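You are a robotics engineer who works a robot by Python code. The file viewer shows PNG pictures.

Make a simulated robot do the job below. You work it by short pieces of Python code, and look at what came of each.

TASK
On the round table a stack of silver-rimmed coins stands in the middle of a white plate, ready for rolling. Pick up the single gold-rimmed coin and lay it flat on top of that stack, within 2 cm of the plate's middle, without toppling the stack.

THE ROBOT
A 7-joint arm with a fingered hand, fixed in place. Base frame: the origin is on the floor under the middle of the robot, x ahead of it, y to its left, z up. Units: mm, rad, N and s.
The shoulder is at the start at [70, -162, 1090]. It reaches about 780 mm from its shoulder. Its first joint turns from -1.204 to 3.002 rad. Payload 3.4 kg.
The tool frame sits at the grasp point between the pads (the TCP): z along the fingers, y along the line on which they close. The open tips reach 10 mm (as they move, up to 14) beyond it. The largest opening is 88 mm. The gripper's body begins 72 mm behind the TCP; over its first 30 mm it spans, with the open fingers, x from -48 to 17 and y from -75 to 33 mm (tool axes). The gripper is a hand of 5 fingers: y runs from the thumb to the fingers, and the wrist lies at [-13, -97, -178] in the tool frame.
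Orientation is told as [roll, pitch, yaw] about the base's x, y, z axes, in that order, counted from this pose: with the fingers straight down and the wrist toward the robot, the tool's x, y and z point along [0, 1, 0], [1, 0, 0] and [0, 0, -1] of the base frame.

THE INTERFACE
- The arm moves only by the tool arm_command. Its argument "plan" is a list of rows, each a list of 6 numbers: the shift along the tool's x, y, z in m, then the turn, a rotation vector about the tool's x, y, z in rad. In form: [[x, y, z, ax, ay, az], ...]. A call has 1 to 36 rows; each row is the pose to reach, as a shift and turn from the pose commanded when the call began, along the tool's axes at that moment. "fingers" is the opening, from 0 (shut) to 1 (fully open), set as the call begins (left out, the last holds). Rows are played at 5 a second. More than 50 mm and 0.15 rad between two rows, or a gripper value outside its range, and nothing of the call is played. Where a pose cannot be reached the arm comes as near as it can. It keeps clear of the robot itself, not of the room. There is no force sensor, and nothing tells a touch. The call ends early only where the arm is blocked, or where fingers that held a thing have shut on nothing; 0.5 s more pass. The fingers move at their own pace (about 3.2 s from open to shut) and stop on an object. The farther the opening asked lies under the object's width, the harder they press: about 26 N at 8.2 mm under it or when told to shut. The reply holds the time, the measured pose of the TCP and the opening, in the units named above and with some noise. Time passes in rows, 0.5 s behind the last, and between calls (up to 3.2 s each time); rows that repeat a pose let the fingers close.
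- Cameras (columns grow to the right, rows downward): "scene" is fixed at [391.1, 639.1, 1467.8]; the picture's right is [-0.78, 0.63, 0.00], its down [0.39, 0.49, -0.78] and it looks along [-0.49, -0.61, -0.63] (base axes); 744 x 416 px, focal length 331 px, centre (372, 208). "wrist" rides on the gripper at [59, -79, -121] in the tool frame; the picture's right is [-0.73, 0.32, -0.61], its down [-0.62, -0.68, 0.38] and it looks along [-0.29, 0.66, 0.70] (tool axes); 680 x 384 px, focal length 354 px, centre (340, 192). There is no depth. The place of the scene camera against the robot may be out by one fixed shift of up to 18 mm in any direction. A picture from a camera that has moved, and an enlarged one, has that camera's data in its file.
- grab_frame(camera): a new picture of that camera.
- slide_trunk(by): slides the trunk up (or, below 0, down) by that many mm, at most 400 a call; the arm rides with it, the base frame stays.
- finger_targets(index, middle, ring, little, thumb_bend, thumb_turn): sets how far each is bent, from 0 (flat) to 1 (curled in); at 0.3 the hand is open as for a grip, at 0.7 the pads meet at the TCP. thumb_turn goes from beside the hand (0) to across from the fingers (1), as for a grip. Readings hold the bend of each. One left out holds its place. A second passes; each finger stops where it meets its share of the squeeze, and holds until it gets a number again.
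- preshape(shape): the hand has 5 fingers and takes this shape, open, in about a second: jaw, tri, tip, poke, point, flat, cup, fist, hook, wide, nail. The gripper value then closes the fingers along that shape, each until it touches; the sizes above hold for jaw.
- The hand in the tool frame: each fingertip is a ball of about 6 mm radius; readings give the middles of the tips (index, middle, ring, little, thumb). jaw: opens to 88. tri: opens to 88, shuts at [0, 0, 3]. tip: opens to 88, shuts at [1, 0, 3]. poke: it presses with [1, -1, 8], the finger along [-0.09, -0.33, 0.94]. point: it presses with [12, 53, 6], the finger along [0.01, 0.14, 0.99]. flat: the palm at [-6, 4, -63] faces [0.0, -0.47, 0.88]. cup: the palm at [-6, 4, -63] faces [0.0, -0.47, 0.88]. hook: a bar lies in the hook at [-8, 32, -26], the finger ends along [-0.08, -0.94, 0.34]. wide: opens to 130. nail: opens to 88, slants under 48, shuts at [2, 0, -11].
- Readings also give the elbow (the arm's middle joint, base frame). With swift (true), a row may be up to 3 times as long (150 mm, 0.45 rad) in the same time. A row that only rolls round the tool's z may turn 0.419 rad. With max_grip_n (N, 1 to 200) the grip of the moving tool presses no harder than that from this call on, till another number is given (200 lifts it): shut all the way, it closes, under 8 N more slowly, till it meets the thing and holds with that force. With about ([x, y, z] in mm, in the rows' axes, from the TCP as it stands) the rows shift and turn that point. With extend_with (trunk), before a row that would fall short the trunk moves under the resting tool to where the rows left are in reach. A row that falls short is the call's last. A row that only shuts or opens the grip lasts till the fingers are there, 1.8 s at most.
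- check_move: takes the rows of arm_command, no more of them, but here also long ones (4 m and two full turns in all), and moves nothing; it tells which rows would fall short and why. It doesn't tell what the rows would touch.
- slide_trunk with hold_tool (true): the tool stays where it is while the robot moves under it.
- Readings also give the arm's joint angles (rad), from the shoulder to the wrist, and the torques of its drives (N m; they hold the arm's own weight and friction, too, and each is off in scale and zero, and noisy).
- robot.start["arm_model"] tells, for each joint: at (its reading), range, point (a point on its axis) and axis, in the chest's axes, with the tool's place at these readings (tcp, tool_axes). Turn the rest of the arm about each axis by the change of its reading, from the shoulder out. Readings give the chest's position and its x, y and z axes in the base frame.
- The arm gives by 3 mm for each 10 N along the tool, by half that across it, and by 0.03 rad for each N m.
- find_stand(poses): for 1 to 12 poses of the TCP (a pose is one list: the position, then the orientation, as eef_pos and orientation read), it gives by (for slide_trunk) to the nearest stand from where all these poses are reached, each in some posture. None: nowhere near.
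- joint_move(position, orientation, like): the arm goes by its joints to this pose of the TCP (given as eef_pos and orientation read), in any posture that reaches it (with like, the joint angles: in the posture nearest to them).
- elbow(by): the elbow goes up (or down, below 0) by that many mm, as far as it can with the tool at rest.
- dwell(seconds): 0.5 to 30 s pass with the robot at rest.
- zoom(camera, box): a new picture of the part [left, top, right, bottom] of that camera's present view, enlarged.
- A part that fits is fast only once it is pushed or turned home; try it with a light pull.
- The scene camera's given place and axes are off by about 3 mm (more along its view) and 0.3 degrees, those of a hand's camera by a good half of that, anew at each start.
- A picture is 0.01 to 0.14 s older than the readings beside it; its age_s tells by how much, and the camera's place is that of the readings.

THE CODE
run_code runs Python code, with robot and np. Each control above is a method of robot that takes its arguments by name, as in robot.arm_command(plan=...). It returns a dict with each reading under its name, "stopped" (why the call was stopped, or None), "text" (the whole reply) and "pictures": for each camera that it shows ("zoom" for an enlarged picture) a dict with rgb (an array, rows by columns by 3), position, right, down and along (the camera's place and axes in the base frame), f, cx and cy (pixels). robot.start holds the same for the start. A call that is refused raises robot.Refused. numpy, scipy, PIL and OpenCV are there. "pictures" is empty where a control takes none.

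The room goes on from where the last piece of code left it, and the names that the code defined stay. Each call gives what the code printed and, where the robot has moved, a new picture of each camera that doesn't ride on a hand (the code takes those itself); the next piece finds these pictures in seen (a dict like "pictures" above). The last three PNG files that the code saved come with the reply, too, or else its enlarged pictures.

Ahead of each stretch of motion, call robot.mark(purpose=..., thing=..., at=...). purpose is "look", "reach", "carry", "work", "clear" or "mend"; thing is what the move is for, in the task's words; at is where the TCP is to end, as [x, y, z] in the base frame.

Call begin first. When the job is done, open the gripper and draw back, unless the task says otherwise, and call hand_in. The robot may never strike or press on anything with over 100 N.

Request:
begin()

```text
The code runs in /workdir/runs/start0.
time_s: 0.0
eef_pos: [337.2, -431.3, 1037.7]
orientation: [0.001, 0.001, 0.002]
finger_gap: 87.5
shape: jaw
bend: [0.3, 0.3, 0.3, 0.3, 0.3, 0.97]
fingertips: [[4.8, 48.5, 2.0], [-8.9, 49.9, 2.5], [-23.0, 50.3, -0.3], [-35.8, 49.1, -16.8], [-0.4, -49.7, 1.2]]
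joint angles: [0.257, 2.564, -0.773, 2.032, -0.229, 0.442, 2.424]
joint torques: [1.42, 7.81, 3.24, -1.74, 0.09, -0.44, -0.08]
elbow: [28.0, -345.0, 1334.0]
trunk travel left (down, up): [-577.0, 363.0]
chest position: [0.1, -3.1, 1090.4]
chest axes: [[1.0, 0.0, 0.0003], [0.0, 1.0, 0.0022], [-0.0003, -0.0022, 1.0]]
at 0 s; pictures: scene
```

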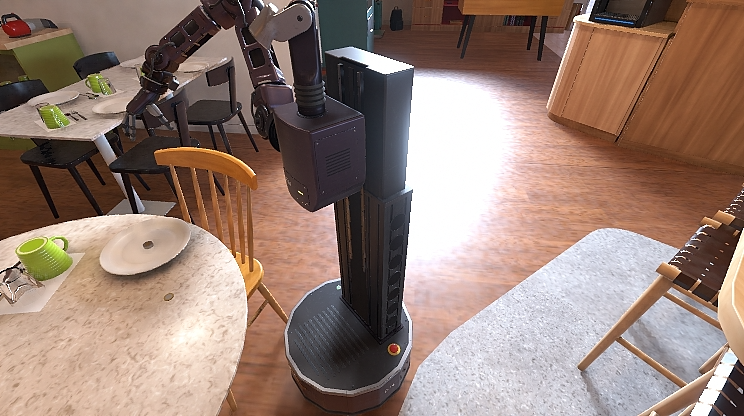

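```python
from PIL import Image
print(robot.start.keys())
print(robot.start['arm_model'])
def save(p,name,scale=1):
    im=Image.fromarray(np.asarray(p['rgb']).astype(np.uint8))
    if scale!=1: im=im.resize((int(im.width*scale),int(im.height*scale)),Image.LANCZOS)
    im.save(name)
def meta(p): return {k:v for k,v in p.items() if k!='rgb'}
w0=robot.grab_frame(camera='wrist')['pictures']['wrist']; save(w0,'w0.png',2); print(meta(w0))
z1=robot.zoom(camera='scene',box=[88,205,212,285])['pictures']['zoom']; save(z1,'z1.png'); print(meta(z1), z1['rgb'].shape)
z2=robot.zoom(camera='scene',box=[138,277,200,317])['pictures']['zoom']; save(z2,'z2.png'); print(meta(z2))
print(meta(robot.start['pictures']['scene']))
```

```text
dict_keys(['stopped', 'text', 'time_s', 'eef_pos', 'orientation', 'finger_gap', 'shape', 'bend', 'fingertips', 'joint angles', 'joint torques', 'elbow', 'trunk travel left (down, up)', 'chest position', 'chest axes', 'pictures', 'arm_model'])
{'at': [0.25587, 2.56389, -0.77248, 2.03156, -0.22899, 0.44122, 2.42426], 'range': [[-1.15192, 2.96706], [-0.40143, 2.56563], [-2.56563, 2.56563], [0.03491, 2.51327], [-2.86234, 2.86234], [-1.41372, 1.41372], [-3.00197, 3.00197]], 'point': [[70.3, -92.7, 0.2], [70.3, -159.3, 0.3], [50.7, -209.7, 75.6], [27.4, -344.1, 245.8], [98.9, -389.0, 220.1], [241.1, -439.1, 126.3], [274.2, -439.2, 82.4]], 'axis': [[0.0, -1.0, 0.0022], [-0.9675, -0.0006, -0.2528], [-0.2118, -0.5443, 0.8117], [0.5764, 0.6011, 0.5535], [0.8011, -0.2821, -0.5279], [0.5248, 0.7552, 0.3928], [0.6014, -0.0023, -0.7989]], 'slides': [False, False, False, False, False, False, False], 'tcp': [337.9, -427.0, -51.6], 'tool_axes': [[-0.0005, 1.0, -0.0033], [1.0, 0.0005, -0.0005], [-0.0005, -0.0033, -1.0]]}
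{'position': array([ 258.9, -373.5, 1157.6]), 'right': array([ 0.3227, -0.7273,  0.6057]), 'down': array([-0.6806, -0.6231, -0.3855]), 'along': array([ 0.6578, -0.2878, -0.6961]), 'f': 354.1, 'cx': 340.0, 'cy': 192.0, 'age_s': 0.05}
{'position': array([ 391.1,  639.1, 1467.8]), 'right': array([-0.7772,  0.6293,  0.    ]), 'down': array([ 0.3945,  0.4873, -0.779 ]), 'along': array([-0.4902, -0.6055, -0.627 ]), 'f': 1720.0, 'cx': 1526.4, 'cy': 15.6, 'age_s': 0.025} (416, 744, 3)
{'position': array([ 391.1,  639.1, 1467.8]), 'right': array([-0.7772,  0.6293,  0.    ]), 'down': array([ 0.3945,  0.4873, -0.779 ]), 'along': array([-0.4902, -0.6055, -0.627 ]), 'f': 3440.0, 'cx': 2483.2, 'cy': -717.6, 'age_s': 0.025}
{'position': array([ 391.1,  639.1, 1467.8]), 'right': array([-0.7772,  0.6293,  0.    ]), 'down': array([ 0.3945,  0.4873, -0.779 ]), 'along': array([-0.4902, -0.6055, -0.627 ]), 'f': 330.8, 'cx': 372.0, 'cy': 208.0, 'age_s': 0.025}
at 0 s; pictures: w0.png, z1.png, z2.png
```

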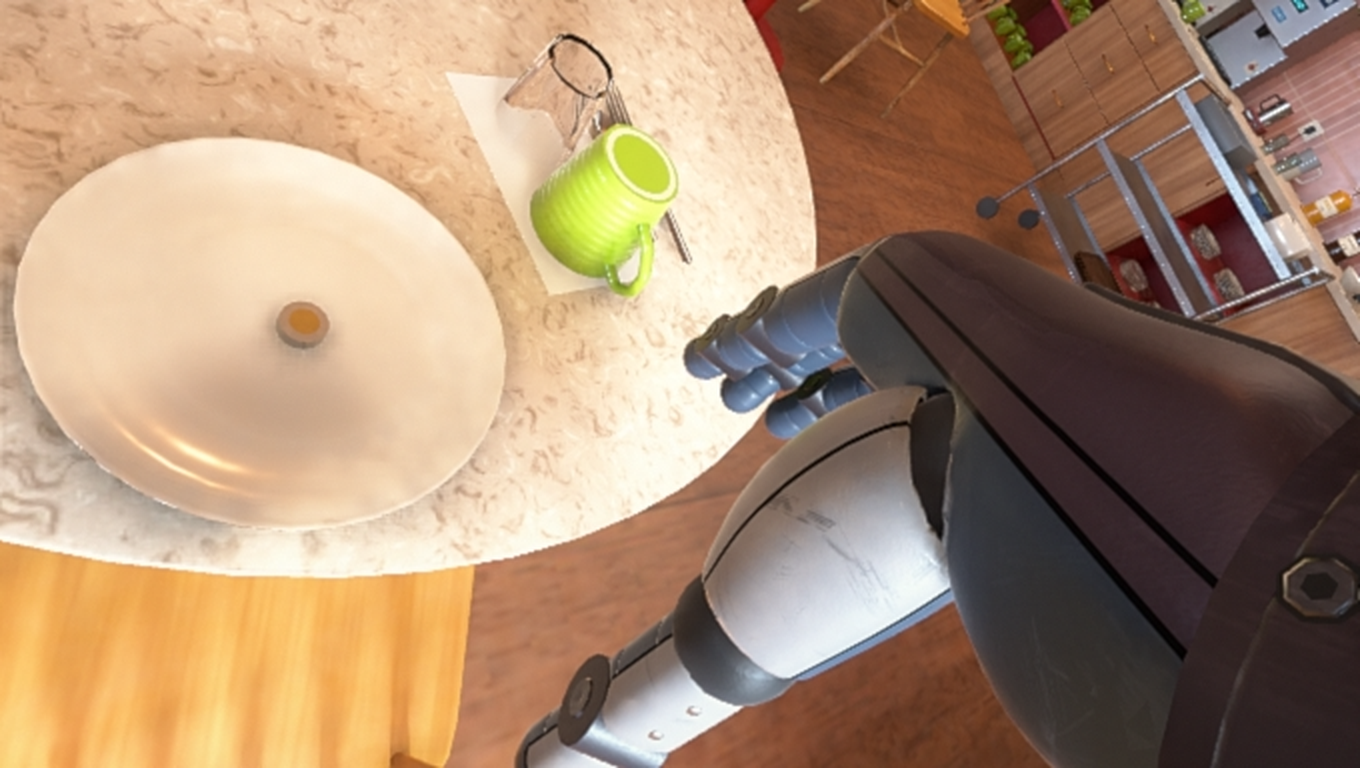

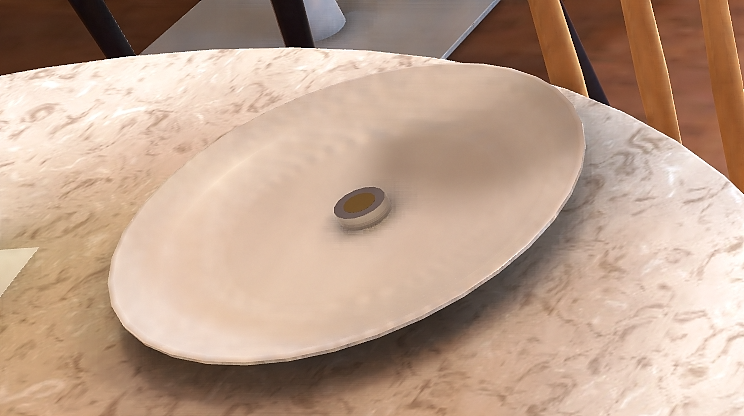

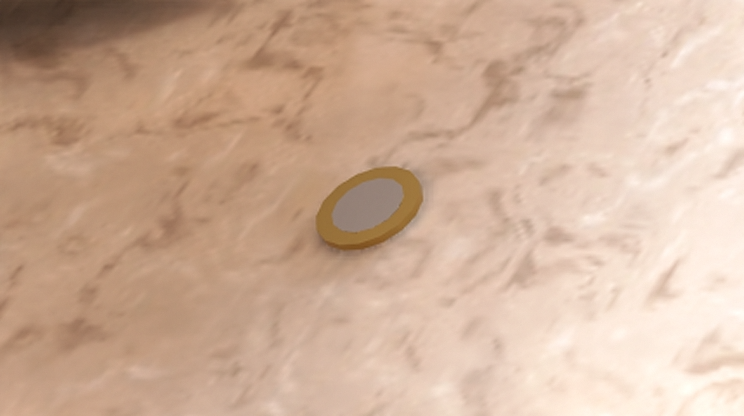

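```python
import cv2
def ray(p,u,v):
    d=np.array(p['along'])+np.array(p['right'])*(u-p['cx'])/p['f']+np.array(p['down'])*(v-p['cy'])/p['f']
    return np.array(p['position'],float), d/np.linalg.norm(d)
def onz(p,u,v,z):
    o,d=ray(p,u,v); return o+d*(z-o[2])/d[2]
def proj(p,X):
    r=np.array(X,float)-p['position']; 
    M=np.array([p['right'],p['down'],p['along']]).T
    c=np.linalg.solve(M,r.T).T
    return np.stack([p['cx']+p['f']*c[...,0]/c[...,2],p['cy']+p['f']*c[...,1]/c[...,2]],-1)
def tri(rays):
    A=np.zeros((3,3));b=np.zeros(3)
    for o,d in rays:
        M=np.eye(3)-np.outer(d,d);A+=M;b+=M@o
    X=np.linalg.solve(A,b)
    return X,[ (np.eye(3)-np.outer(d,d))@(X-o) for o,d in rays]
zs=robot.zoom(camera='scene',box=[128,232,168,257])['pictures']['zoom']; save(zs,'zs.png'); print(meta(zs))
zw=robot.zoom(camera='wrist',box=[116,142,186,182])['pictures']['zoom']; save(zw,'zw.png'); print(meta(zw))
print(tri([ray(z1,359,202),ray(w0,303/2,322/2)]))
```

```text
{'position': array([ 391.1,  639.1, 1467.8]), 'right': array([-0.7772,  0.6293,  0.    ]), 'down': array([ 0.3945,  0.4873, -0.779 ]), 'along': array([-0.4902, -0.6055, -0.627 ]), 'f': 5292.2, 'cx': 3956.0, 'cy': -376.0, 'age_s': 0.025}
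{'position': array([ 258.9, -373.5, 1157.6]), 'right': array([ 0.3227, -0.7273,  0.6057]), 'down': array([-0.6806, -0.6231, -0.3855]), 'along': array([ 0.6578, -0.2878, -0.6961]), 'f': 3399.2, 'cx': 2154.4, 'cy': 480.0, 'age_s': 0.05}
(array([ 469.47224623, -313.79447997,  776.30044482]), [array([ 0.52905623, -0.15231212,  0.26930614]), array([-0.52905623,  0.15231212, -0.26930614])])
at 0 s; pictures: zs.png, zw.png
```

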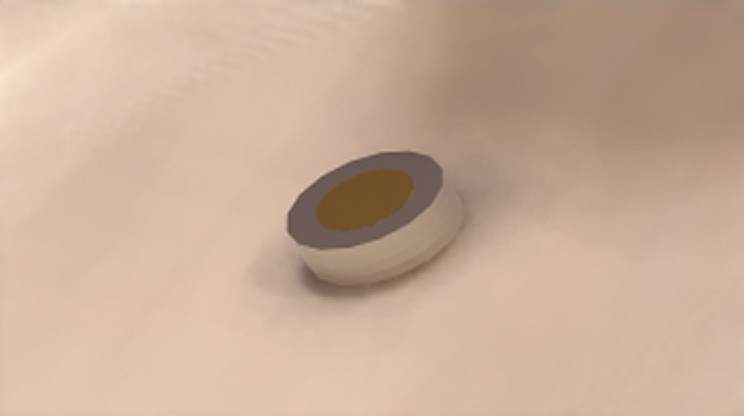

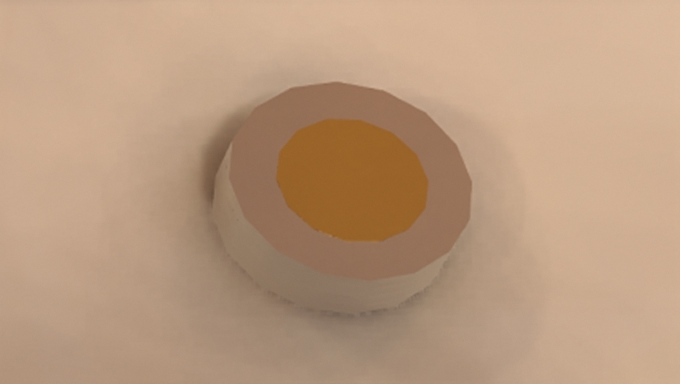

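```python
X,e=tri([ray(zs,365,200),ray(zw,352,180)]);print(X,e)
def circ(P):
    P=np.array(P)[:,:2];A=np.c_[2*P,np.ones(len(P))];s=np.linalg.lstsq(A,(P**2).sum(1),rcond=None)[0]
    r=np.sqrt(s[2]+s[0]**2+s[1]**2);return s[:2],2*r,np.std(np.linalg.norm(P-s[:2],axis=1))
pts=[(337,82),(383,90),(426,112),(457,146),(472,185),(469,223),(448,255),(413,275),(367,280),(318,271),(274,248),(243,214),(230,176),(233,138),(256,106),(292,87)]
for z in (766,776,786): print(z,circ([onz(zw,u,v,z) for u,v in pts]))
# napkin corners
za=robot.zoom(camera='scene',box=[0,225,124,325])['pictures']['zoom']; save(za,'za.png',1.5)
zb=robot.zoom(camera='wrist',box=[200,10,400,160])['pictures']['zoom']; save(zb,'zb.png',1.5)
for z in (745,750,755,760,765): print(z,onz(z2,369,205,z), circ([onz(z2,u,v,z) for u,v in [(316,222),(325,241),(345,245),(375,236),(405,217),(422,192),(414,173),(391,166),(360,174),(330,195)]]))
for h in (8,9,10,11,12,13): print(h,proj(zs,X+[0,13,-h]),proj(zw,X+[-12.5,-3.5,-h]))
```

```text
[ 469.95993113 -313.96728111  775.8792949 ] [array([ 0.93860235, -0.27182492,  0.4796801 ]), array([-0.93860235,  0.27182492, -0.4796801 ])]
766 (array([ 476.75496599, -312.76663744]), np.float64(25.965420498543153), np.float64(0.07981146726281313))
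776 (array([ 471.19176461, -314.31754046]), np.float64(25.302360730945214), np.float64(0.07777338076480537))
786 (array([ 465.62856323, -315.86844349]), np.float64(24.63930096335822), np.float64(0.07573529426679043))
745 [ 471.74402185 -105.87417681  745.        ] (array([ 471.81226795, -105.98880924]), np.float64(23.50457103048015), np.float64(0.337912849025264))
750 [ 471.18616337 -100.720786    750.        ] (array([ 471.25393738, -100.83462545]), np.float64(23.34197715231667), np.float64(0.33557532239746285))
755 [470.62830489 -95.56739518 755.        ] (array([470.6956068 , -95.68044165]), np.float64(23.179383274150286), np.float64(0.33323779576937756))
760 [470.07044641 -90.41400436 760.        ] (array([470.13727623, -90.52625786]), np.float64(23.016789395931145), np.float64(0.3309002691411751))
765 [469.51258793 -85.26061354 765.        ] (array([469.57894565, -85.37207407]), np.float64(22.854195517762307), np.float64(0.3285627425126314))
8 [391.95693591 269.9232646 ] [279.82084417 305.56486933]
9 [394.26072288 273.7564482 ] [277.8691818  309.27027844]
10 [396.56153343 277.58467943] [275.92453741 312.96236325]
11 [398.8593733  281.40796788] [273.98687324 316.64119549]
12 [401.15424826 285.22632311] [272.05615176 320.30684639]
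13 [403.44616404 289.03975468] [270.13233573 323.95938668]
at 0 s; pictures: za.png, zb.png
```

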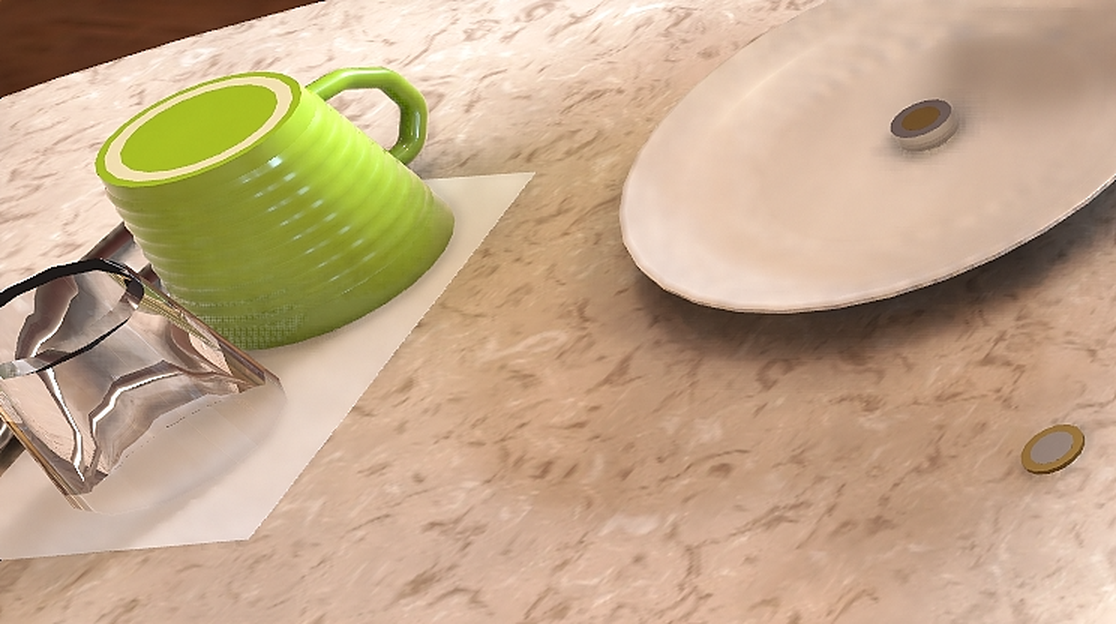

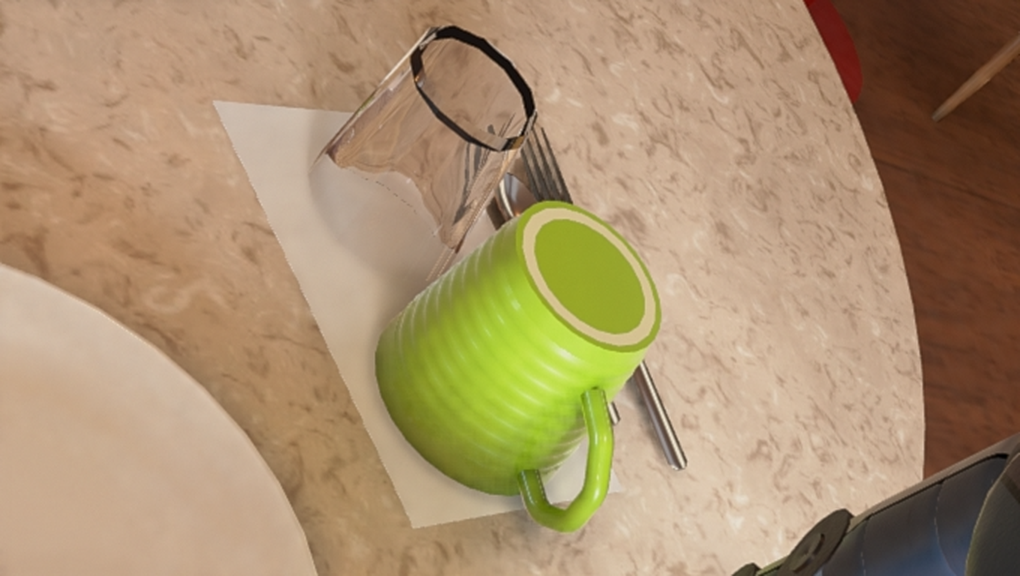

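```python
print(tri([ray(za,535/1.5,172/1.5),ray(zb,412/1.5,528/1.5)]))
print(tri([ray(za,249/1.5,539/1.5),ray(zb,213/1.5,100/1.5)]))
print(tri([ray(za,198/1.5,129/1.5),ray(zb,589/1.5,277/1.5)]))
# plate rim
rim=[(230,138),(130,154),(50,208),(15,305),(40,390),(120,478),(200,517),(290,529),(400,505),(470,455),(505,360),(470,268),(400,190),(320,152)]
for z in (770,775,780,785): print(z,circ([onz(w0,u/2,v/2,z) for u,v in rim]), circ([onz(z1,u,v,z) for u,v in [(108,282),(125,328),(170,355),(235,364),(310,355),(440,308),(530,243),(583,160),(570,100),(520,72),(450,63),(350,80),(250,120),(160,187)]]))
zh=robot.zoom(camera='scene',box=[105,70,205,145])['pictures']['zoom']
from scipy.spatial.transform import Rotation as Rot
R0=np.array([[0,1,0],[1,0,0],[0,0,-1]],float).T
def Rof(o): return Rot.from_euler('xyz',o).as_matrix()@R0
st=robot.start
tips=np.array(st['eef_pos'])+np.array(st['fingertips'])@Rof(st['orientation']).T
im=cv2.resize(zh['rgb'].copy(),None,fx=2,fy=2,interpolation=cv2.INTER_CUBIC)
for t in proj(zh,tips): cv2.circle(im,tuple(int(2*a) for a in t),4,(0,255,0),1)
Image.fromarray(im).save('zh.png')
for yaw in (0,0.4,0.8,1.2,-0.4):
    print(yaw,robot.find_stand(poses=[[471,-99,760,0,0,yaw],[471,-314,780,0,0,yaw],[471,-99,860,0,0,yaw],[471,-314,880,0,0,yaw]])['text'])
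```

```text
(array([ 619.44145752, -413.09025953,  757.36829723]), [array([-0.22545604,  0.09421959, -0.21215638]), array([ 0.22545604, -0.09421959,  0.21215638])])
(array([ 728.91005575, -247.80754627,  756.10538486]), [array([-0.12630893,  0.05628973, -0.13015172]), array([ 0.12630893, -0.05628973,  0.13015172])])
(array([ 698.53495066, -402.04627999,  844.21444431]), [array([-0.70143824,  0.39919431, -1.01501377]), array([ 0.70143824, -0.39919431,  1.01501377])])
770 (array([ 475.79364816, -312.1295135 ]), np.float64(236.1866913731945), np.float64(1.2131487731767843)) (array([ 469.98928978, -325.17253286]), np.float64(239.4448972553782), np.float64(0.36494015668313046))
775 (array([ 472.99574248, -312.92118644]), np.float64(233.1399074287562), np.float64(1.1974992791987458)) (array([ 469.42401828, -318.26315672]), np.float64(237.7291843200446), np.float64(0.36232522291500524))
780 (array([ 470.19783681, -313.71285939]), np.float64(230.09312348431214), np.float64(1.1818497852206884)) (array([ 468.85874679, -311.35378059]), np.float64(236.01347138470874), np.float64(0.3597102891468894))
785 (array([ 467.39993113, -314.50453233]), np.float64(227.04633953986936), np.float64(1.1662002912426743)) (array([ 468.29347529, -304.44440446]), np.float64(234.29775844937697), np.float64(0.35709535537876086))
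0 by: 0.0
0.4 by: 0.0
0.8 by: 0.0
1.2 by: -100.0
-0.4 by: 0.0
at 0 s; pictures: scene, zh.png
```

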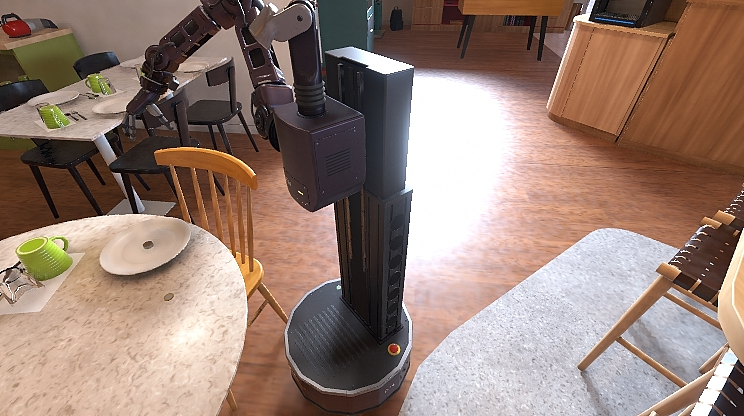

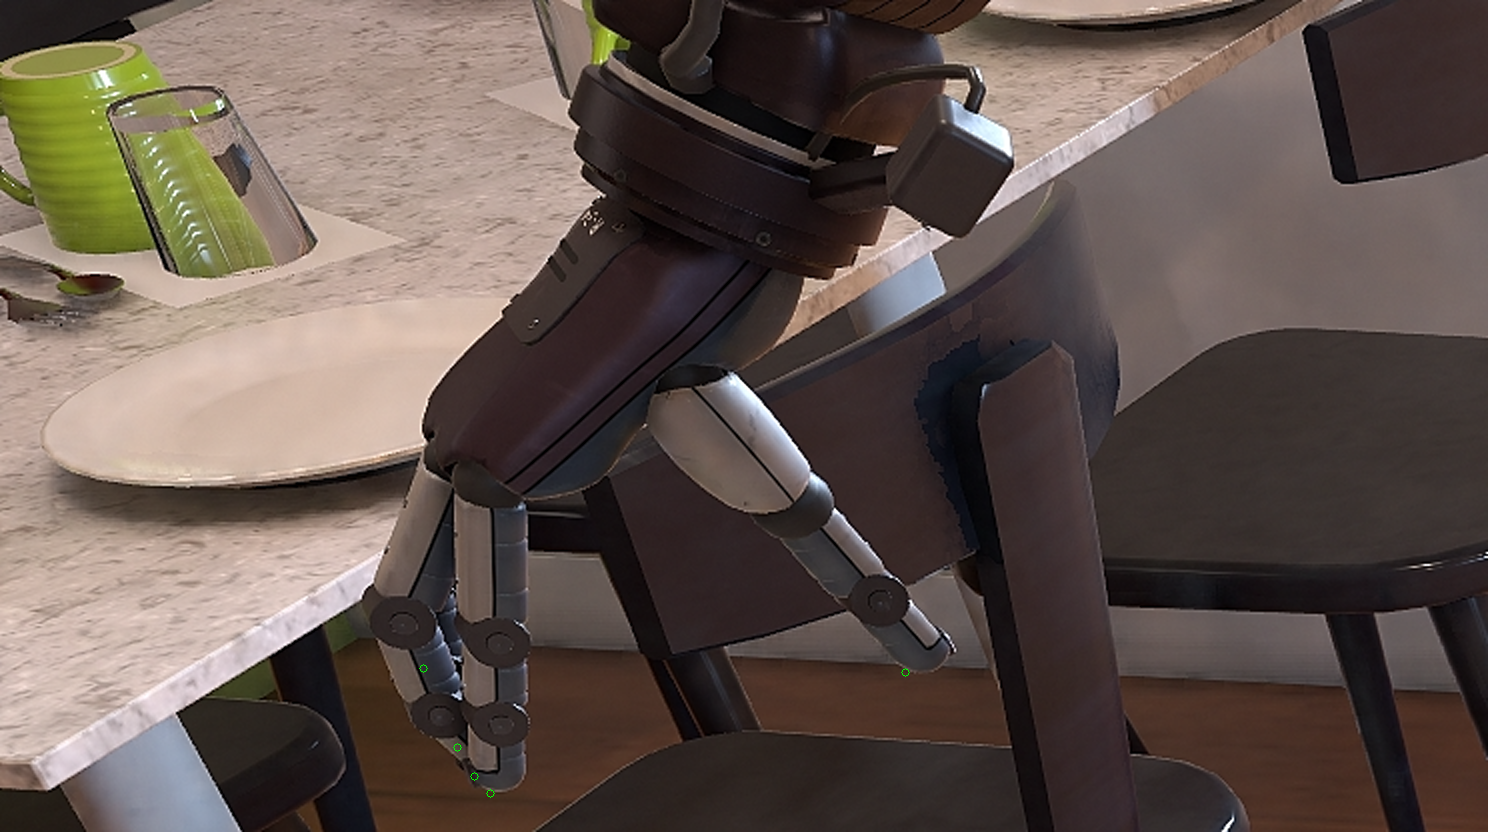

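```python
cmd={'p':np.array(st['eef_pos'],float),'R':Rof(st['orientation'])}
def rows_for(P,Rs):
    return [list(cmd['R'].T@(np.array(p)-cmd['p'])/1000)+list(Rot.from_matrix(cmd['R'].T@R).as_rotvec()) for p,R in zip(P,Rs)]
def play(P,Rs=None,**kw):
    if Rs is None: Rs=[cmd['R']]*len(P)
    r=robot.arm_command(plan=[[float(a) for a in row] for row in rows_for(P,Rs)],**kw)
    cmd['p']=np.array(P[-1],float);cmd['R']=Rs[-1]
    print(r['text']);print('stopped',r['stopped'],'cmd',cmd['p'])
    return r
def bez(C,n):
    C=np.array(C,float);t=np.linspace(0,1,400)[:,None]
    from math import comb
    k=len(C)-1
    B=sum(comb(k,i)*(1-t)**(k-i)*t**i*C[i] for i in range(k+1))
    s=np.r_[0,np.cumsum(np.linalg.norm(np.diff(B,axis=0),axis=1))]
    u=np.arange(1,n+1)/n;u=(3*u**2-2*u**3)
    return np.stack([np.interp(u*s[-1],s,B[:,j]) for j in range(3)],1),u
def slerp(Ra,Rb,u):
    rv=Rot.from_matrix(Ra.T@Rb).as_rotvec();return [Ra@Rot.from_rotvec(rv*a).as_matrix() for a in u]
goal=[469,-103,840]
P,u=bez([cmd['p'],[460,-125,960],goal],17)
Rs=slerp(cmd['R'],R0,u)
print(np.linalg.norm(np.diff(P,axis=0),axis=1).max())
ck=robot.check_move(plan=[[float(a) for a in r] for r in rows_for(list(P)+[[469,-103,745],[469,-103,830],[471,-314,830],[471,-314,765]],Rs+[R0]*4)])
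print(ck['text'])
for z in (800,850,900): print(onz(st['pictures']['scene'],155,153,z),onz(st['pictures']['scene'],257,180,z))
```

```text
37.21061959143179
would fall short: row 6, 7, 8, 9, 10, 11, 12, 13, 14, 15, 16, 17, 18, 19 (row 6: joint 2, 7 at its end (1 is at the shoulder); short by 34.0 mm and 0.017 rad; another posture of the arm reaches the last pose; with extend_with the robot looks for a place from which the rows are in reach)
fingertips at the last pose, as now bent (base frame): [[521.0, -309.0, 763.0], [522.0, -323.0, 762.0], [522.0, -337.0, 765.0], [520.0, -350.0, 781.0], [422.0, -314.0, 764.0]]
[ 329.40621142 -836.60333348  800.        ] [  89.48776782 -391.07475113  800.        ]
[ 334.02539295 -726.11341633  850.        ] [ 112.07029494 -313.94276917  850.        ]
[ 338.64457449 -615.62349918  900.        ] [ 134.65282205 -236.8107872   900.        ]
at 0 s; pictures: scene
```

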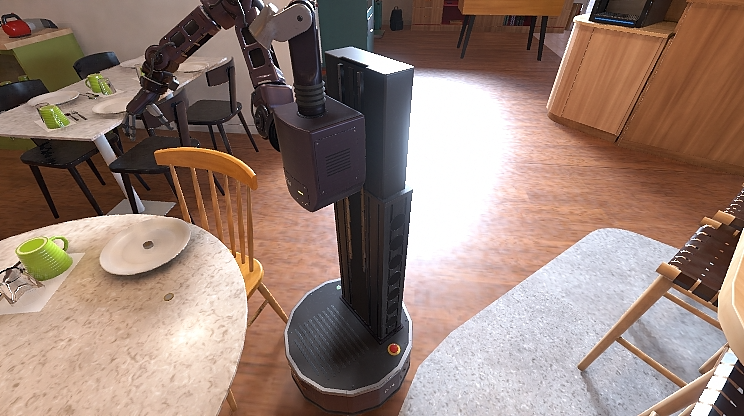

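```python
am=robot.start['arm_model']
def fk(q):
    T=np.eye(4);pts=[]
    for i in range(7):
        a=np.array(am['axis'][i]);p=np.array(am['point'][i])
        pts.append(T[:3,:3]@p+T[:3,3])
        R=Rot.from_rotvec(a/np.linalg.norm(a)*(q[i]-am['at'][i])).as_matrix()
        M=np.eye(4);M[:3,:3]=R;M[:3,3]=p-R@p;T=T@M
    return T[:3,:3]@am['tcp']+T[:3,3],T[:3,:3]@np.array(am['tool_axes']).T,np.array(pts)
for yaw in (-0.4,0.2,0.4,0.6,0.8,1.0,1.2):
    Ry=Rof([0,0,yaw])
    for mid in ([460,-125,960],[450,-250,930]):
        P,u=bez([cmd['p'],mid,goal],17)
        Rs=slerp(cmd['R'],Ry,u)
        ck=robot.check_move(plan=[[float(a) for a in r] for r in rows_for(list(P)+[[469,-103,745],[469,-103,830],[471,-314,830],[471,-314,765]],Rs+[Ry]*4)])
        print(yaw,mid,ck['text'].split('\n')[0])
```

```text
-0.4 [460, -125, 960] would fall short: row 5, 6, 7, 8, 9, 10, 11, 12, 13, 14, 15, 16, 17, 18, 19, 20 (row 5: joint 2, 7 at its end (1 is at the shoulder); short by 27.0 mm and 0.035 rad; another posture of the arm reaches the last pose; with extend_with the robot looks for a place from which the rows are in reach)
-0.4 [450, -250, 930] would fall short: row 5, 6, 7, 8, 9, 10, 11, 12, 13, 14, 15, 16, 17, 18, 19, 20 (row 5: joint 2, 7 at its end (1 is at the shoulder); short by 10.0 mm and 0.017 rad; another posture of the arm reaches the last pose; with extend_with the robot looks for a place from which the rows are in reach)
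0.2 [460, -125, 960] would fall short: row 6, 7, 8, 9, 10, 11, 12, 13, 14, 15, 16, 18, 19 (row 6: joint 2, 7 at its end (1 is at the shoulder); short by 13.0 mm and 0.017 rad; another posture of the arm reaches the last pose; with extend_with the robot looks for a place from which the rows are in reach)
0.2 [450, -250, 930] would fall short: row 7, 8, 9, 18, 19 (row 7: joint 2, 7 at its end (1 is at the shoulder); short by 13.0 mm and 0.017 rad; another posture of the arm reaches the last pose; with extend_with the robot looks for a place from which the rows are in reach)
0.4 [460, -125, 960] would fall short: row 7, 8, 9, 10, 11, 12, 13, 14, 15, 18, 19 (row 7: joint 2, 7 at its end (1 is at the shoulder); short by 24.0 mm and 0.017 rad; another posture of the arm reaches the last pose; with extend_with the robot looks for a place from which the rows are in reach)
0.4 [450, -250, 930] would fall short: row 18, 19 (row 18: joint 1, 2 at its end (1 is at the shoulder); short by 57.0 mm and 0.0 rad; another posture of the arm reaches the last pose; with extend_with the robot looks for a place from which the rows are in reach)
0.6 [460, -125, 960] would fall short: row 8, 9, 10, 11, 12, 13, 14, 18, 19 (row 8: joint 2, 7 at its end (1 is at the shoulder); short by 14.0 mm and 0.017 rad; another posture of the arm reaches the last pose; with extend_with the robot looks for a place from which the rows are in reach)
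0.6 [450, -250, 930] would fall short: row 18, 19 (row 18: joint 1, 2 at its end (1 is at the shoulder); short by 47.0 mm and 0.0 rad; another posture of the arm reaches the last pose; with extend_with the robot looks for a place from which the rows are in reach)
0.8 [460, -125, 960] would fall short: row 10, 11, 12, 13, 14, 18 (row 10: joint 2, 7 at its end (1 is at the shoulder); short by 14.0 mm and 0.017 rad; another posture of the arm reaches the last pose; with extend_with the robot looks for a place from which the rows are in reach)
0.8 [450, -250, 930] would fall short: row 18 (row 18: joint 1, 2 at its end (1 is at the shoulder); short by 44.0 mm and 0.0 rad; another posture of the arm reaches the last pose; with extend_with the robot looks for a place from which the rows are in reach)
1.0 [460, -125, 960] would fall short: row 18, 19 (row 18: joint 2, 7 at its end (1 is at the shoulder); short by 72.0 mm and 0.017 rad; another posture of the arm reaches the last pose; with extend_with the robot looks for a place from which the rows are in reach)
1.0 [450, -250, 930] would fall short: row 18, 19 (row 18: joint 2, 7 at its end (1 is at the shoulder); short by 72.0 mm and 0.017 rad; another posture of the arm reaches the last pose; with extend_with the robot looks for a place from which the rows are in reach)
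1.2 [460, -125, 960] would fall short: row 18, 19, 21 (row 18: joint 1, 2 at its end (1 is at the shoulder); short by 52.0 mm and 0.0 rad; another posture of the arm reaches the last pose; with extend_with the robot looks for a place from which the rows are in reach)
1.2 [450, -250, 930] would fall short: row 18, 19, 21 (row 18: joint 1, 2 at its end (1 is at the shoulder); short by 52.0 mm and 0.0 rad; another posture of the arm reaches the last pose; with extend_with the robot looks for a place from which the rows are in reach)
at 0 s; pictures: scene
```

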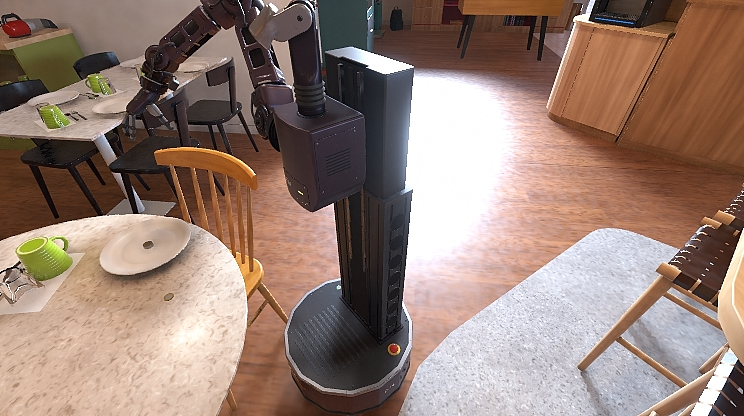

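```python
from scipy.optimize import least_squares
rng=np.array(am['range']);q0=np.array(st['joint angles'])
Cp=np.array(st['chest position']);CR=np.array(st['chest axes']).T
def fkb(q,dz=0):
    p,R,pts=fk(q);o=Cp+[0,0,dz];return CR@p+o,CR@R,pts@CR.T+o
def ik(p,R,qi,dz=0,w=1.0):
    mid=rng.mean(1);h=(rng[:,1]-rng[:,0])/2
    def f(q):
        a,B,_=fkb(q,dz)
        return np.r_[(a-p),300*Rot.from_matrix(R.T@B).as_rotvec(),w*((q-mid)/h)**3]
    s=least_squares(f,np.clip(qi,rng[:,0]+1e-3,rng[:,1]-1e-3),bounds=(rng[:,0],rng[:,1]),max_nfev=80)
    return s.x,np.linalg.norm(s.fun[:6]),np.min(np.minimum(s.x-rng[:,0],rng[:,1]-s.x))
np.set_printoptions(precision=2,suppress=True,linewidth=200)
rs=np.random.RandomState(0)
for dz in (0,-150):
  for yaw in (0,0.4,0.8):
    for name,p in (('coin',[469,-103,750]),('stack',[471,-314,770])):
        sols=[]
        for qi in [q0]+[rs.uniform(rng[:,0],rng[:,1]) for _ in range(5)]:
            q,e,m=ik(np.array(p),Rof([0,0,yaw]),qi,dz)
            if e<1 and not any(np.abs(q-s).max()<0.4 for s in sols):
                sols.append(q);print(dz,yaw,name,q,round(m,2),'elbow',fkb(q,dz)[2][3],'dist',np.abs(q-q0).max().round(2))
```

```text
0 0 coin [ 1.33  0.74 -1.9   2.05  0.48 -1.21  1.65] 0.2 elbow [ 307.33 -351.35 1023.75] dist 1.82
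0 0 coin [ 1.42  0.72 -2.01  2.06 -2.65  1.17 -1.41] 0.21 elbow [ 316.02 -345.61 1041.58] dist 3.83
0 0 stack [-1.06  2.15  0.27  1.93  0.35 -0.46  1.81] 0.09 elbow [ 235.75 -417.67 1151.63] dist 1.32
0 0 stack [ 0.79  1.3  -1.17  1.93  0.76 -0.84  0.88] 0.58 elbow [ 155.97 -452.66 1021.89] dist 1.54
0 0 stack [ 1.77 -0.14  2.35  1.93 -0.75 -1.06 -2.2 ] 0.21 elbow [ 377.09 -138.84 1131.41] dist 4.62
0 0 stack [-1.12  2.06  0.39  1.93 -2.66  0.5  -1.53] 0.04 elbow [ 221.46 -429.69 1135.05] dist 3.96
0 0 stack [ 0.55  1.25 -0.86  1.93 -2.38  0.9  -2.35] 0.49 elbow [ 147.65 -448.97  999.96] dist 4.78
0 0.4 coin [ 1.1   0.87 -1.57  2.02  0.58 -0.97  1.02] 0.44 elbow [ 267.71 -379.35  989.03] dist 1.7
0 0.4 coin [ 1.05  0.87 -1.52  2.02 -2.56  0.99 -2.16] 0.31 elbow [ 263.77 -379.24  981.47] dist 4.58
0 0.4 stack [-1.05  2.12  0.24  1.8   0.52 -0.08  1.29] 0.1 elbow [ 229.27 -422.21 1149.65] dist 1.31
0 0.4 stack [1.85 0.07 2.46 1.8  2.06 1.08 0.65] 0.11 elbow [ 371.51 -201.7  1154.3 ] dist 3.23
0 0.4 stack [ 0.72  1.3  -1.05  1.8   1.22 -0.68  0.12] 0.71 elbow [ 150.88 -453.65 1019.96] dist 2.31
0 0.8 coin [ 1.36  0.88 -1.89  1.91 -2.23  0.58 -2.59] 0.41 elbow [ 282.01 -382.85 1036.56] dist 5.01
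0 0.8 coin [ 0.99  0.89 -1.4   1.91  0.96 -0.8   0.3 ] 0.6 elbow [ 253.43 -385.85  977.08] dist 2.12
0 0.8 stack [ 0.93  1.27 -1.25  1.62 -1.36  0.73  2.46] 0.55 elbow [ 169.01 -449.79 1027.54] dist 1.29
0 0.8 stack [1.85 0.17 2.49 1.62 1.71 1.14 0.53] 0.08 elbow [ 366.4  -232.82 1151.37] dist 3.26
0 0.8 stack [ 1.12  1.28 -1.51  1.62  1.85 -0.66 -0.71] 0.75 elbow [ 174.67 -450.69 1042.6 ] dist 3.14
0 0.8 stack [ 0.76  1.25 -1.03  1.62  1.72 -0.79 -0.67] 0.62 elbow [ 164.33 -447.84 1013.14] dist 3.09
-150 0 coin [-0.99  2.51  0.81  2.23  0.96 -1.01  1.81] 0.05 elbow [ 301.12 -326.85 1066.78] dist 1.58
-150 0 coin [ 2.    0.72 -2.14  2.23 -2.18  1.15 -1.45] 0.27 elbow [ 302.84 -347.83 1029.11] dist 3.87
-150 0 coin [ 1.98  0.73 -2.12  2.23  0.96 -1.16  1.68] 0.25 elbow [ 302.98 -349.78 1024.53] dist 1.84
-150 0 stack [-0.49  2.    0.25  2.06  1.23 -0.68  0.96] 0.46 elbow [ 159.05 -439.86 1047.24] dist 1.46
-150 0 stack [ 2.27 -0.14  2.34  2.06  1.94  0.88  1.11] 0.22 elbow [ 319.55 -139.6  1123.98] dist 3.11
-150 0.4 coin [-0.96  2.41  0.74  2.19  0.98 -0.69  1.35] 0.15 elbow [ 282.33 -353.63 1061.91] dist 1.52
-150 0.4 coin [ 1.78  0.9  -1.88  2.19 -2.12  1.01 -2.06] 0.32 elbow [ 280.05 -388.34  976.17] dist 4.48
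-150 0.4 stack [-0.46  2.39 -0.17  1.92 -0.01  0.17  2.1 ] 0.17 elbow [ 195.68 -375.68 1127.66] dist 0.72
-150 0.4 stack [ 1.41  1.42 -1.36  1.92  1.49 -0.98  0.12] 0.43 elbow [ 144.37 -463.66  934.31] dist 2.3
-150 0.4 stack [-0.51  1.94  0.28  1.92  1.73 -0.58  0.1 ] 0.59 elbow [ 152.08 -447.95 1030.12] dist 2.32
-150 0.8 coin [ 1.57  0.97 -1.62  2.08  1.32 -0.92  0.39] 0.44 elbow [ 268.07 -401.57  939.23] dist 2.04
-150 0.8 stack [-0.54  2.15  0.1   1.74 -0.45  0.56  2.09] 0.42 elbow [ 182.59 -420.21 1071.57] dist 0.87
-150 0.8 stack [ 1.47  1.37 -1.43  1.74  1.86 -1.04 -0.51] 0.38 elbow [ 159.04 -459.7   935.74] dist 2.93
-150 0.8 stack [-0.57  2.49 -0.23  1.74 -2.66 -0.57 -1.81] 0.08 elbow [ 225.05 -355.17 1127.94] dist 4.23
-150 0.8 stack [2.29 0.14 2.42 1.74 1.36 1.12 0.79] 0.14 elbow [ 313.73 -223.42 1123.06] dist 3.2
at 0 s; pictures: none, as the robot has not moved
```

```python
zc=robot.zoom(camera='scene',box=[110,135,330,345])['pictures']['zoom']; save(zc,'zc.png',2)
zd=robot.zoom(camera='wrist',box=[100,270,300,384])['pictures']['zoom']; save(zd,'zd.png',1.5)
```

```text
at 0 s; pictures: zc.png, zd.png
```

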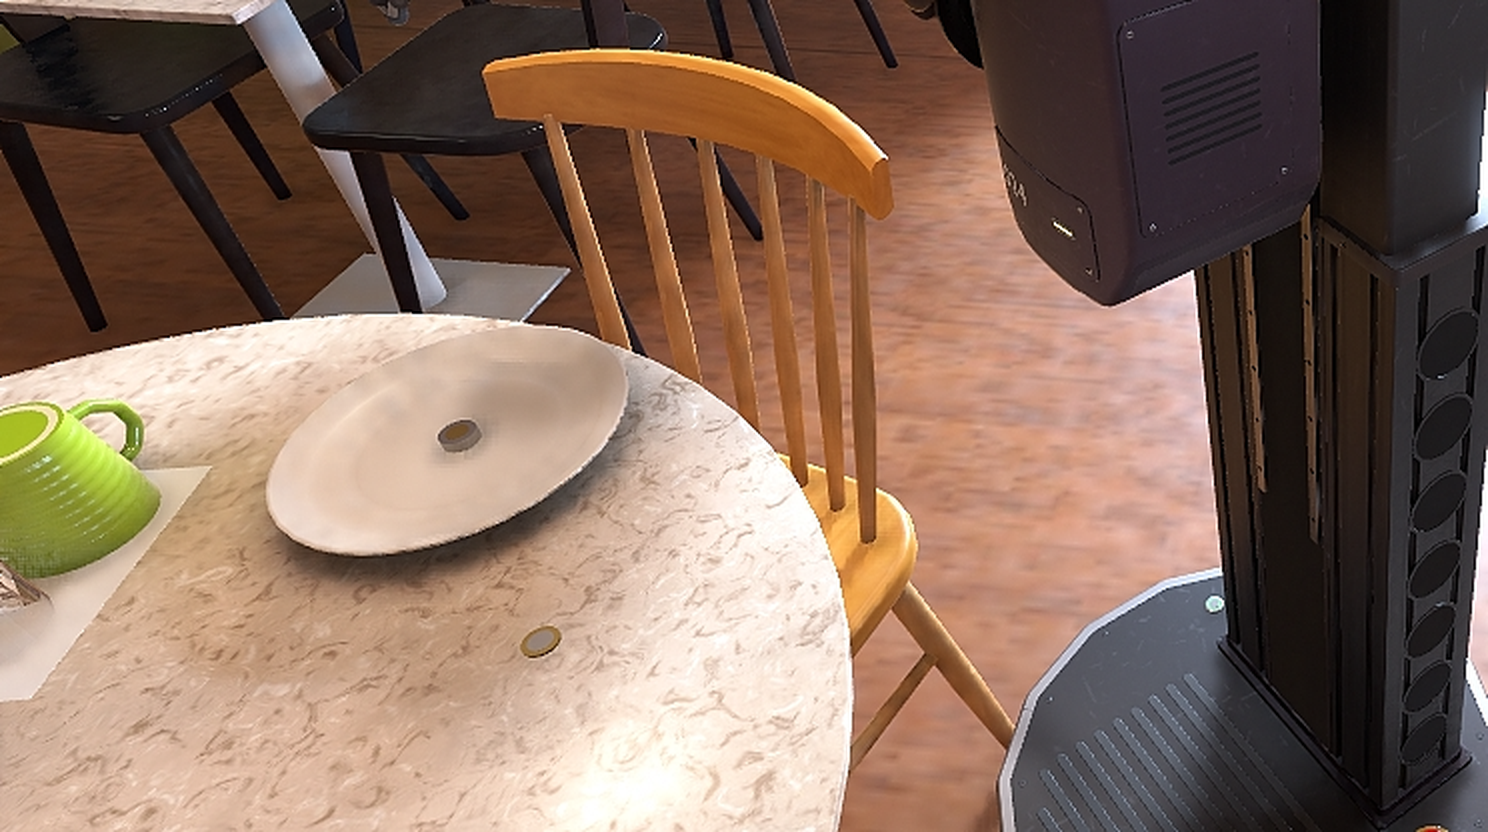

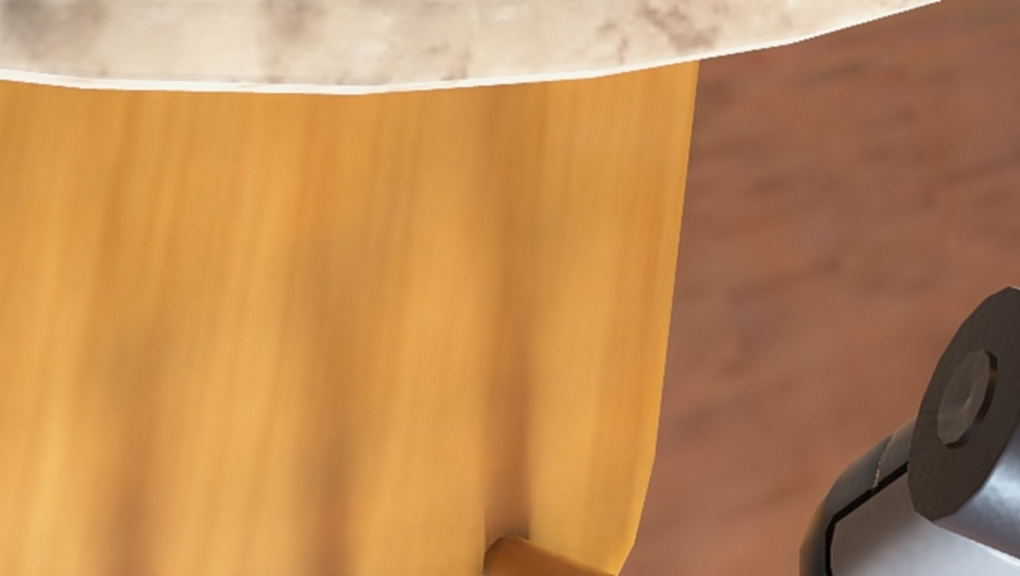

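```python
for zseat in (430,450,470):
    a=onz(zc,868/2,541/2,zseat);b=onz(zd,508/1.5,558/1.5,zseat);m=(a+b)/2;n=(b-a)/np.linalg.norm(b-a)
    print(zseat,a,b,n)
    for z in (820,850,880,910,940):
        c=onz(zc,882/2,160/2,z);d=onz(zc,487/2,68/2,z);print('   ',z,c,d,(d-c)/np.linalg.norm(d-c),round(((c+d)/2-m)@n))
for u,v in [(487,68),(600,52),(700,56),(790,85),(882,160)]: print(onz(zc,u/2,v/2,890))
```

```text
430 [ 216.36 -351.7   430.  ] [ 365.77 -584.49  430.  ] [ 0.54 -0.84  0.  ]
    820 [  92.3  -392.86  820.  ] [ 329.39 -799.49  820.  ] [ 0.5  -0.86  0.  ] 64
    850 [ 106.14 -345.07  850.  ] [ 332.25 -732.87  850.  ] [ 0.5  -0.86  0.  ] 21
    880 [ 119.98 -297.28  880.  ] [ 335.11 -666.24  880.  ] [ 0.5  -0.86  0.  ] -23
    910 [ 133.81 -249.49  910.  ] [ 337.97 -599.62  910.  ] [ 0.5  -0.86  0.  ] -66
    940 [ 147.65 -201.7   940.  ] [ 340.82 -533.    940.  ] [ 0.5  -0.86  0.  ] -110
450 [ 219.73 -332.6   450.  ] [ 362.84 -578.69  450.  ] [ 0.5  -0.86  0.  ]
    820 [  92.3  -392.86  820.  ] [ 329.39 -799.49  820.  ] [ 0.5  -0.86  0.  ] 81
    850 [ 106.14 -345.07  850.  ] [ 332.25 -732.87  850.  ] [ 0.5  -0.86  0.  ] 36
    880 [ 119.98 -297.28  880.  ] [ 335.11 -666.24  880.  ] [ 0.5  -0.86  0.  ] -9
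    910 [ 133.81 -249.49  910.  ] [ 337.97 -599.62  910.  ] [ 0.5  -0.86  0.  ] -55
    940 [ 147.65 -201.7   940.  ] [ 340.82 -533.    940.  ] [ 0.5  -0.86  0.  ] -100
470 [ 223.1  -313.51  470.  ] [ 359.9  -572.89  470.  ] [ 0.47 -0.88  0.  ]
    820 [  92.3  -392.86  820.  ] [ 329.39 -799.49  820.  ] [ 0.5  -0.86  0.  ] 98
    850 [ 106.14 -345.07  850.  ] [ 332.25 -732.87  850.  ] [ 0.5  -0.86  0.  ] 51
    880 [ 119.98 -297.28  880.  ] [ 335.11 -666.24  880.  ] [ 0.5  -0.86  0.  ] 4
    910 [ 133.81 -249.49  910.  ] [ 337.97 -599.62  910.  ] [ 0.5  -0.86  0.  ] -42
    940 [ 147.65 -201.7   940.  ] [ 340.82 -533.    940.  ] [ 0.5  -0.86  0.  ] -89
[ 336.06 -644.04  890.  ]
[ 249.57 -611.71  890.  ]
[ 181.52 -547.04  890.  ]
[ 137.64 -444.88  890.  ]
[ 124.59 -281.35  890.  ]
at 0 s; pictures: none, as the robot has not moved
```

```python
def ik_e(p,R,qi,ez):
    def f(q):
        a,B,pts=fkb(q)
        return np.r_[(a-p),300*Rot.from_matrix(R.T@B).as_rotvec(),0.1*(pts[3][2]-ez)]
    s=least_squares(f,qi,bounds=(rng[:,0],rng[:,1]));return s.x,np.linalg.norm(s.fun)
def ik_min(p,R,qi):
    def f(q):
        a,B,pts=fkb(q)
        return np.r_[(a-p),300*Rot.from_matrix(R.T@B).as_rotvec(),1*(q-qi)]
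    s=least_squares(f,qi,bounds=(rng[:,0],rng[:,1]));return s.x
for yaw in (0.4,0.6):
  for ez in (1060,1120):
    Ry=Rof([0,0,yaw])
    q1,e=ik_e(np.array([469,-103,850.]),Ry,np.array([1.1,0.87,-1.57,2.02,0.58,-0.97,1.02]),ez)
    print('yaw',yaw,ez,q1,e)
    for t in np.linspace(0,1,9):
        a,B,pts=fkb(q0+(q1-q0)*t);print('   ',a,B[:,2],pts[3])
    q=q1
    for p in [[469,-103,800],[469,-103,745],[469,-103,800],[470,-170,820],[470,-240,820],[471,-314,820],[471,-314,765]]:
        q=ik_min(np.array(p,float),Ry,q);print('  >',p,q,fkb(q)[2][3])
```

```text
yaw 0.4 1060 [ 1.44  0.92 -1.65  2.16  0.86 -1.08  1.03] 2.860769989114747e-13
    [ 337.77 -429.86 1038.03] [-0. -0. -1.] [  27.14 -347.72 1335.41]
    [ 364.57 -436.81 1012.59] [ 0.23  0.11 -0.97] [   7.07 -395.99 1284.5 ]
    [ 394.68 -433.24  981.56] [ 0.38  0.18 -0.9 ] [   5.21 -433.65 1226.15]
    [ 427.52 -412.2   945.76] [ 0.46  0.23 -0.86] [  22.57 -459.11 1167.4 ]
    [ 459.99 -369.3   910.13] [ 0.45  0.27 -0.85] [  57.67 -471.41 1115.15]
    [ 485.69 -306.13  880.78] [ 0.37  0.3  -0.88] [ 106.74 -470.16 1075.26]
    [ 497.29 -231.39  861.42] [ 0.25  0.29 -0.92] [ 164.29 -455.61 1051.88]
    [ 490.83 -158.91  851.89] [ 0.1   0.2  -0.97] [ 223.8  -428.58 1046.94]
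    [ 469. -103.  850.] [-0. -0. -1.] [ 278.63 -390.42 1060.  ]
  > [469, -103, 800] [ 1.32  0.9  -1.69  2.11  0.71 -1.    1.06] [ 278.13 -385.78 1033.63]
  > [469, -103, 745] [ 1.19  0.86 -1.72  2.01  0.56 -0.92  1.1 ] [ 276.75 -377.49 1004.19]
  > [469, -103, 800] [ 1.31  0.9  -1.68  2.11  0.71 -1.01  1.06] [ 277.88 -385.84 1032.91]
  > [470, -170, 820] [ 1.38  1.1  -1.68  2.11  0.86 -0.89  0.85] [ 232.41 -424.68 1055.31]
  > [470, -240, 820] [ 1.4   1.26 -1.7   2.03  1.05 -0.75  0.57] [ 188.09 -448.42 1065.75]
  > [471, -314, 820] [ 1.4   1.38 -1.7   1.87  1.34 -0.66  0.17] [ 154.27 -460.55 1071.99]
  > [471, -314, 765] [ 1.28  1.32 -1.75  1.79  1.24 -0.5   0.22] [ 168.16 -454.86 1056.14]
yaw 0.4 1120 [ 1.76  0.86 -2.06  2.16  0.84 -0.89  1.22] 2.614952630846881e-13
    [ 337.77 -429.86 1038.03] [-0. -0. -1.] [  27.14 -347.72 1335.41]
    [ 354.62 -439.17 1006.89] [ 0.22  0.16 -0.96] [  -0.85 -398.16 1279.06]
    [ 381.69 -430.1   968.33] [ 0.37  0.27 -0.89] [  -4.57 -436.67 1214.52]
    [ 417.   -397.    928.54] [ 0.43  0.36 -0.83] [  16.82 -461.66 1152.29]
    [ 453.51 -339.53  895.14] [ 0.41  0.43 -0.8 ] [  59.98 -472.26 1102.18]
    [ 480.89 -265.44  872.55] [ 0.32  0.47 -0.82] [ 118.1 -468.4 1071.7]
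    [ 491.18 -189.82  859.68] [ 0.19  0.43 -0.88] [ 182.15 -450.73 1064.97]
    [ 484.33 -130.8   852.47] [ 0.07  0.28 -0.96] [ 242.46 -420.47 1082.23]
    [ 469. -103.  850.] [-0. -0. -1.] [ 290.23 -379.38 1120.  ]
  > [469, -103, 800] [ 1.62  0.83 -2.07  2.11  0.67 -0.85  1.29] [ 297.18 -374.16 1087.86]
  > [469, -103, 745] [ 1.46  0.8  -2.07  2.01  0.5  -0.81  1.35] [ 301.51 -365.72 1051.35]
  > [469, -103, 800] [ 1.61  0.83 -2.06  2.11  0.67 -0.86  1.29] [ 296.77 -374.58 1086.67]
  > [470, -170, 820] [ 1.73  1.04 -2.13  2.11  0.82 -0.73  1.04] [ 248.19 -416.33 1103.92]
  > [470, -240, 820] [ 1.81  1.21 -2.21  2.03  1.02 -0.6   0.71] [ 201.6  -443.21 1104.61]
  > [471, -314, 820] [ 1.83  1.34 -2.21  1.87  1.37 -0.55  0.21] [ 163.19 -458.38 1097.75]
  > [471, -314, 765] [ 1.67  1.27 -2.24  1.79  1.24 -0.38  0.32] [ 183.57 -451.23 1084.21]
yaw 0.6 1060 [ 1.43  0.95 -1.63  2.12  0.99 -0.95  0.74] 9.472057282267862e-13
    [ 337.77 -429.86 1038.03] [-0. -0. -1.] [  27.14 -347.72 1335.41]
    [ 363.86 -436.93 1014.34] [ 0.23  0.11 -0.97] [   6.92 -395.17 1285.44]
    [ 393.27 -434.62  984.6 ] [ 0.38  0.17 -0.91] [   4.4  -432.43 1228.17]
    [ 425.59 -415.57  949.29] [ 0.45  0.21 -0.87] [  20.62 -458.01 1170.36]
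    [ 458.01 -374.71  913.3 ] [ 0.44  0.25 -0.86] [  54.23 -470.94 1118.63]
    [ 484.32 -312.79  883.03] [ 0.36  0.28 -0.89] [ 101.72 -470.86 1078.69]
    [ 496.96 -237.78  862.71] [ 0.24  0.27 -0.93] [ 157.9  -457.92 1054.63]
    [ 491.29 -163.06  852.51] [ 0.1   0.18 -0.98] [ 216.57 -432.86 1048.48]
    [ 469. -103.  850.] [-0. -0. -1.] [ 271.32 -396.89 1060.  ]
  > [469, -103, 800] [ 1.31  0.93 -1.66  2.06  0.85 -0.87  0.77] [ 271.36 -392.11 1034.5 ]
  > [469, -103, 745] [ 1.19  0.88 -1.69  1.96  0.71 -0.78  0.8 ] [ 270.79 -383.55 1005.47]
  > [469, -103, 800] [ 1.31  0.93 -1.66  2.06  0.85 -0.87  0.76] [ 271.02 -392.16 1033.52]
  > [470, -170, 820] [ 1.37  1.12 -1.66  2.05  1.06 -0.78  0.51] [ 227.81 -427.45 1055.15]
  > [470, -240, 820] [ 1.37  1.27 -1.66  1.95  1.3  -0.69  0.17] [ 187.37 -448.56 1063.95]
  > [471, -314, 820] [ 1.34  1.37 -1.63  1.79  1.62 -0.68 -0.26] [ 158.23 -459.17 1068.46]
  > [471, -314, 765] [ 1.23  1.31 -1.68  1.7   1.62 -0.53 -0.31] [ 171.13 -453.34 1051.96]
yaw 0.6 1120 [ 1.77  0.89 -2.07  2.12  0.97 -0.74  0.92] 2.624907030754618e-13
    [ 337.77 -429.86 1038.03] [-0. -0. -1.] [  27.14 -347.72 1335.41]
    [ 353.01 -439.44 1008.21] [ 0.22  0.15 -0.96] [  -1.45 -397.36 1279.82]
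    [ 378.86 -431.42  970.47] [ 0.37  0.26 -0.89] [  -6.13 -435.52 1216.1 ]
    [ 413.52 -399.93  930.96] [ 0.43  0.34 -0.84] [  13.97 -460.66 1154.51]
    [ 450.2  -344.18  897.35] [ 0.41  0.41 -0.82] [  55.67 -471.98 1104.66]
    [ 478.64 -271.18  874.34] [ 0.32  0.45 -0.84] [ 112.39 -469.37 1073.99]
    [ 490.42 -195.32  861.13] [ 0.19  0.41 -0.89] [ 175.37 -453.41 1066.66]
    [ 484.63 -134.32  853.59] [ 0.07  0.26 -0.96] [ 235.14 -425.23 1083.07]
    [ 469. -103.  850.] [-0. -0. -1.] [ 283.03 -386.44 1120.  ]
  > [469, -103, 800] [ 1.62  0.87 -2.06  2.06  0.79 -0.7   0.99] [ 289.96 -381.63 1087.8 ]
  > [469, -103, 745] [ 1.45  0.83 -2.04  1.96  0.62 -0.64  1.05] [ 294.23 -373.59 1050.7 ]
  > [469, -103, 800] [ 1.61  0.87 -2.05  2.06  0.8  -0.7   0.98] [ 289.32 -382.24 1085.98]
  > [470, -170, 820] [ 1.74  1.06 -2.13  2.05  1.03 -0.6   0.68] [ 243.42 -419.6  1104.08]
  > [470, -240, 820] [ 1.78  1.22 -2.17  1.95  1.33 -0.54  0.24] [ 199.91 -444.14 1101.4 ]
  > [471, -314, 820] [ 1.74  1.34 -2.1   1.79  1.71 -0.57 -0.27] [ 166.05 -457.55 1092.35]
  > [471, -314, 765] [ 1.6   1.27 -2.14  1.7   1.73 -0.4  -0.33] [ 184.75 -450.57 1078.17]
at 0 s; pictures: none, as the robot has not moved
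```

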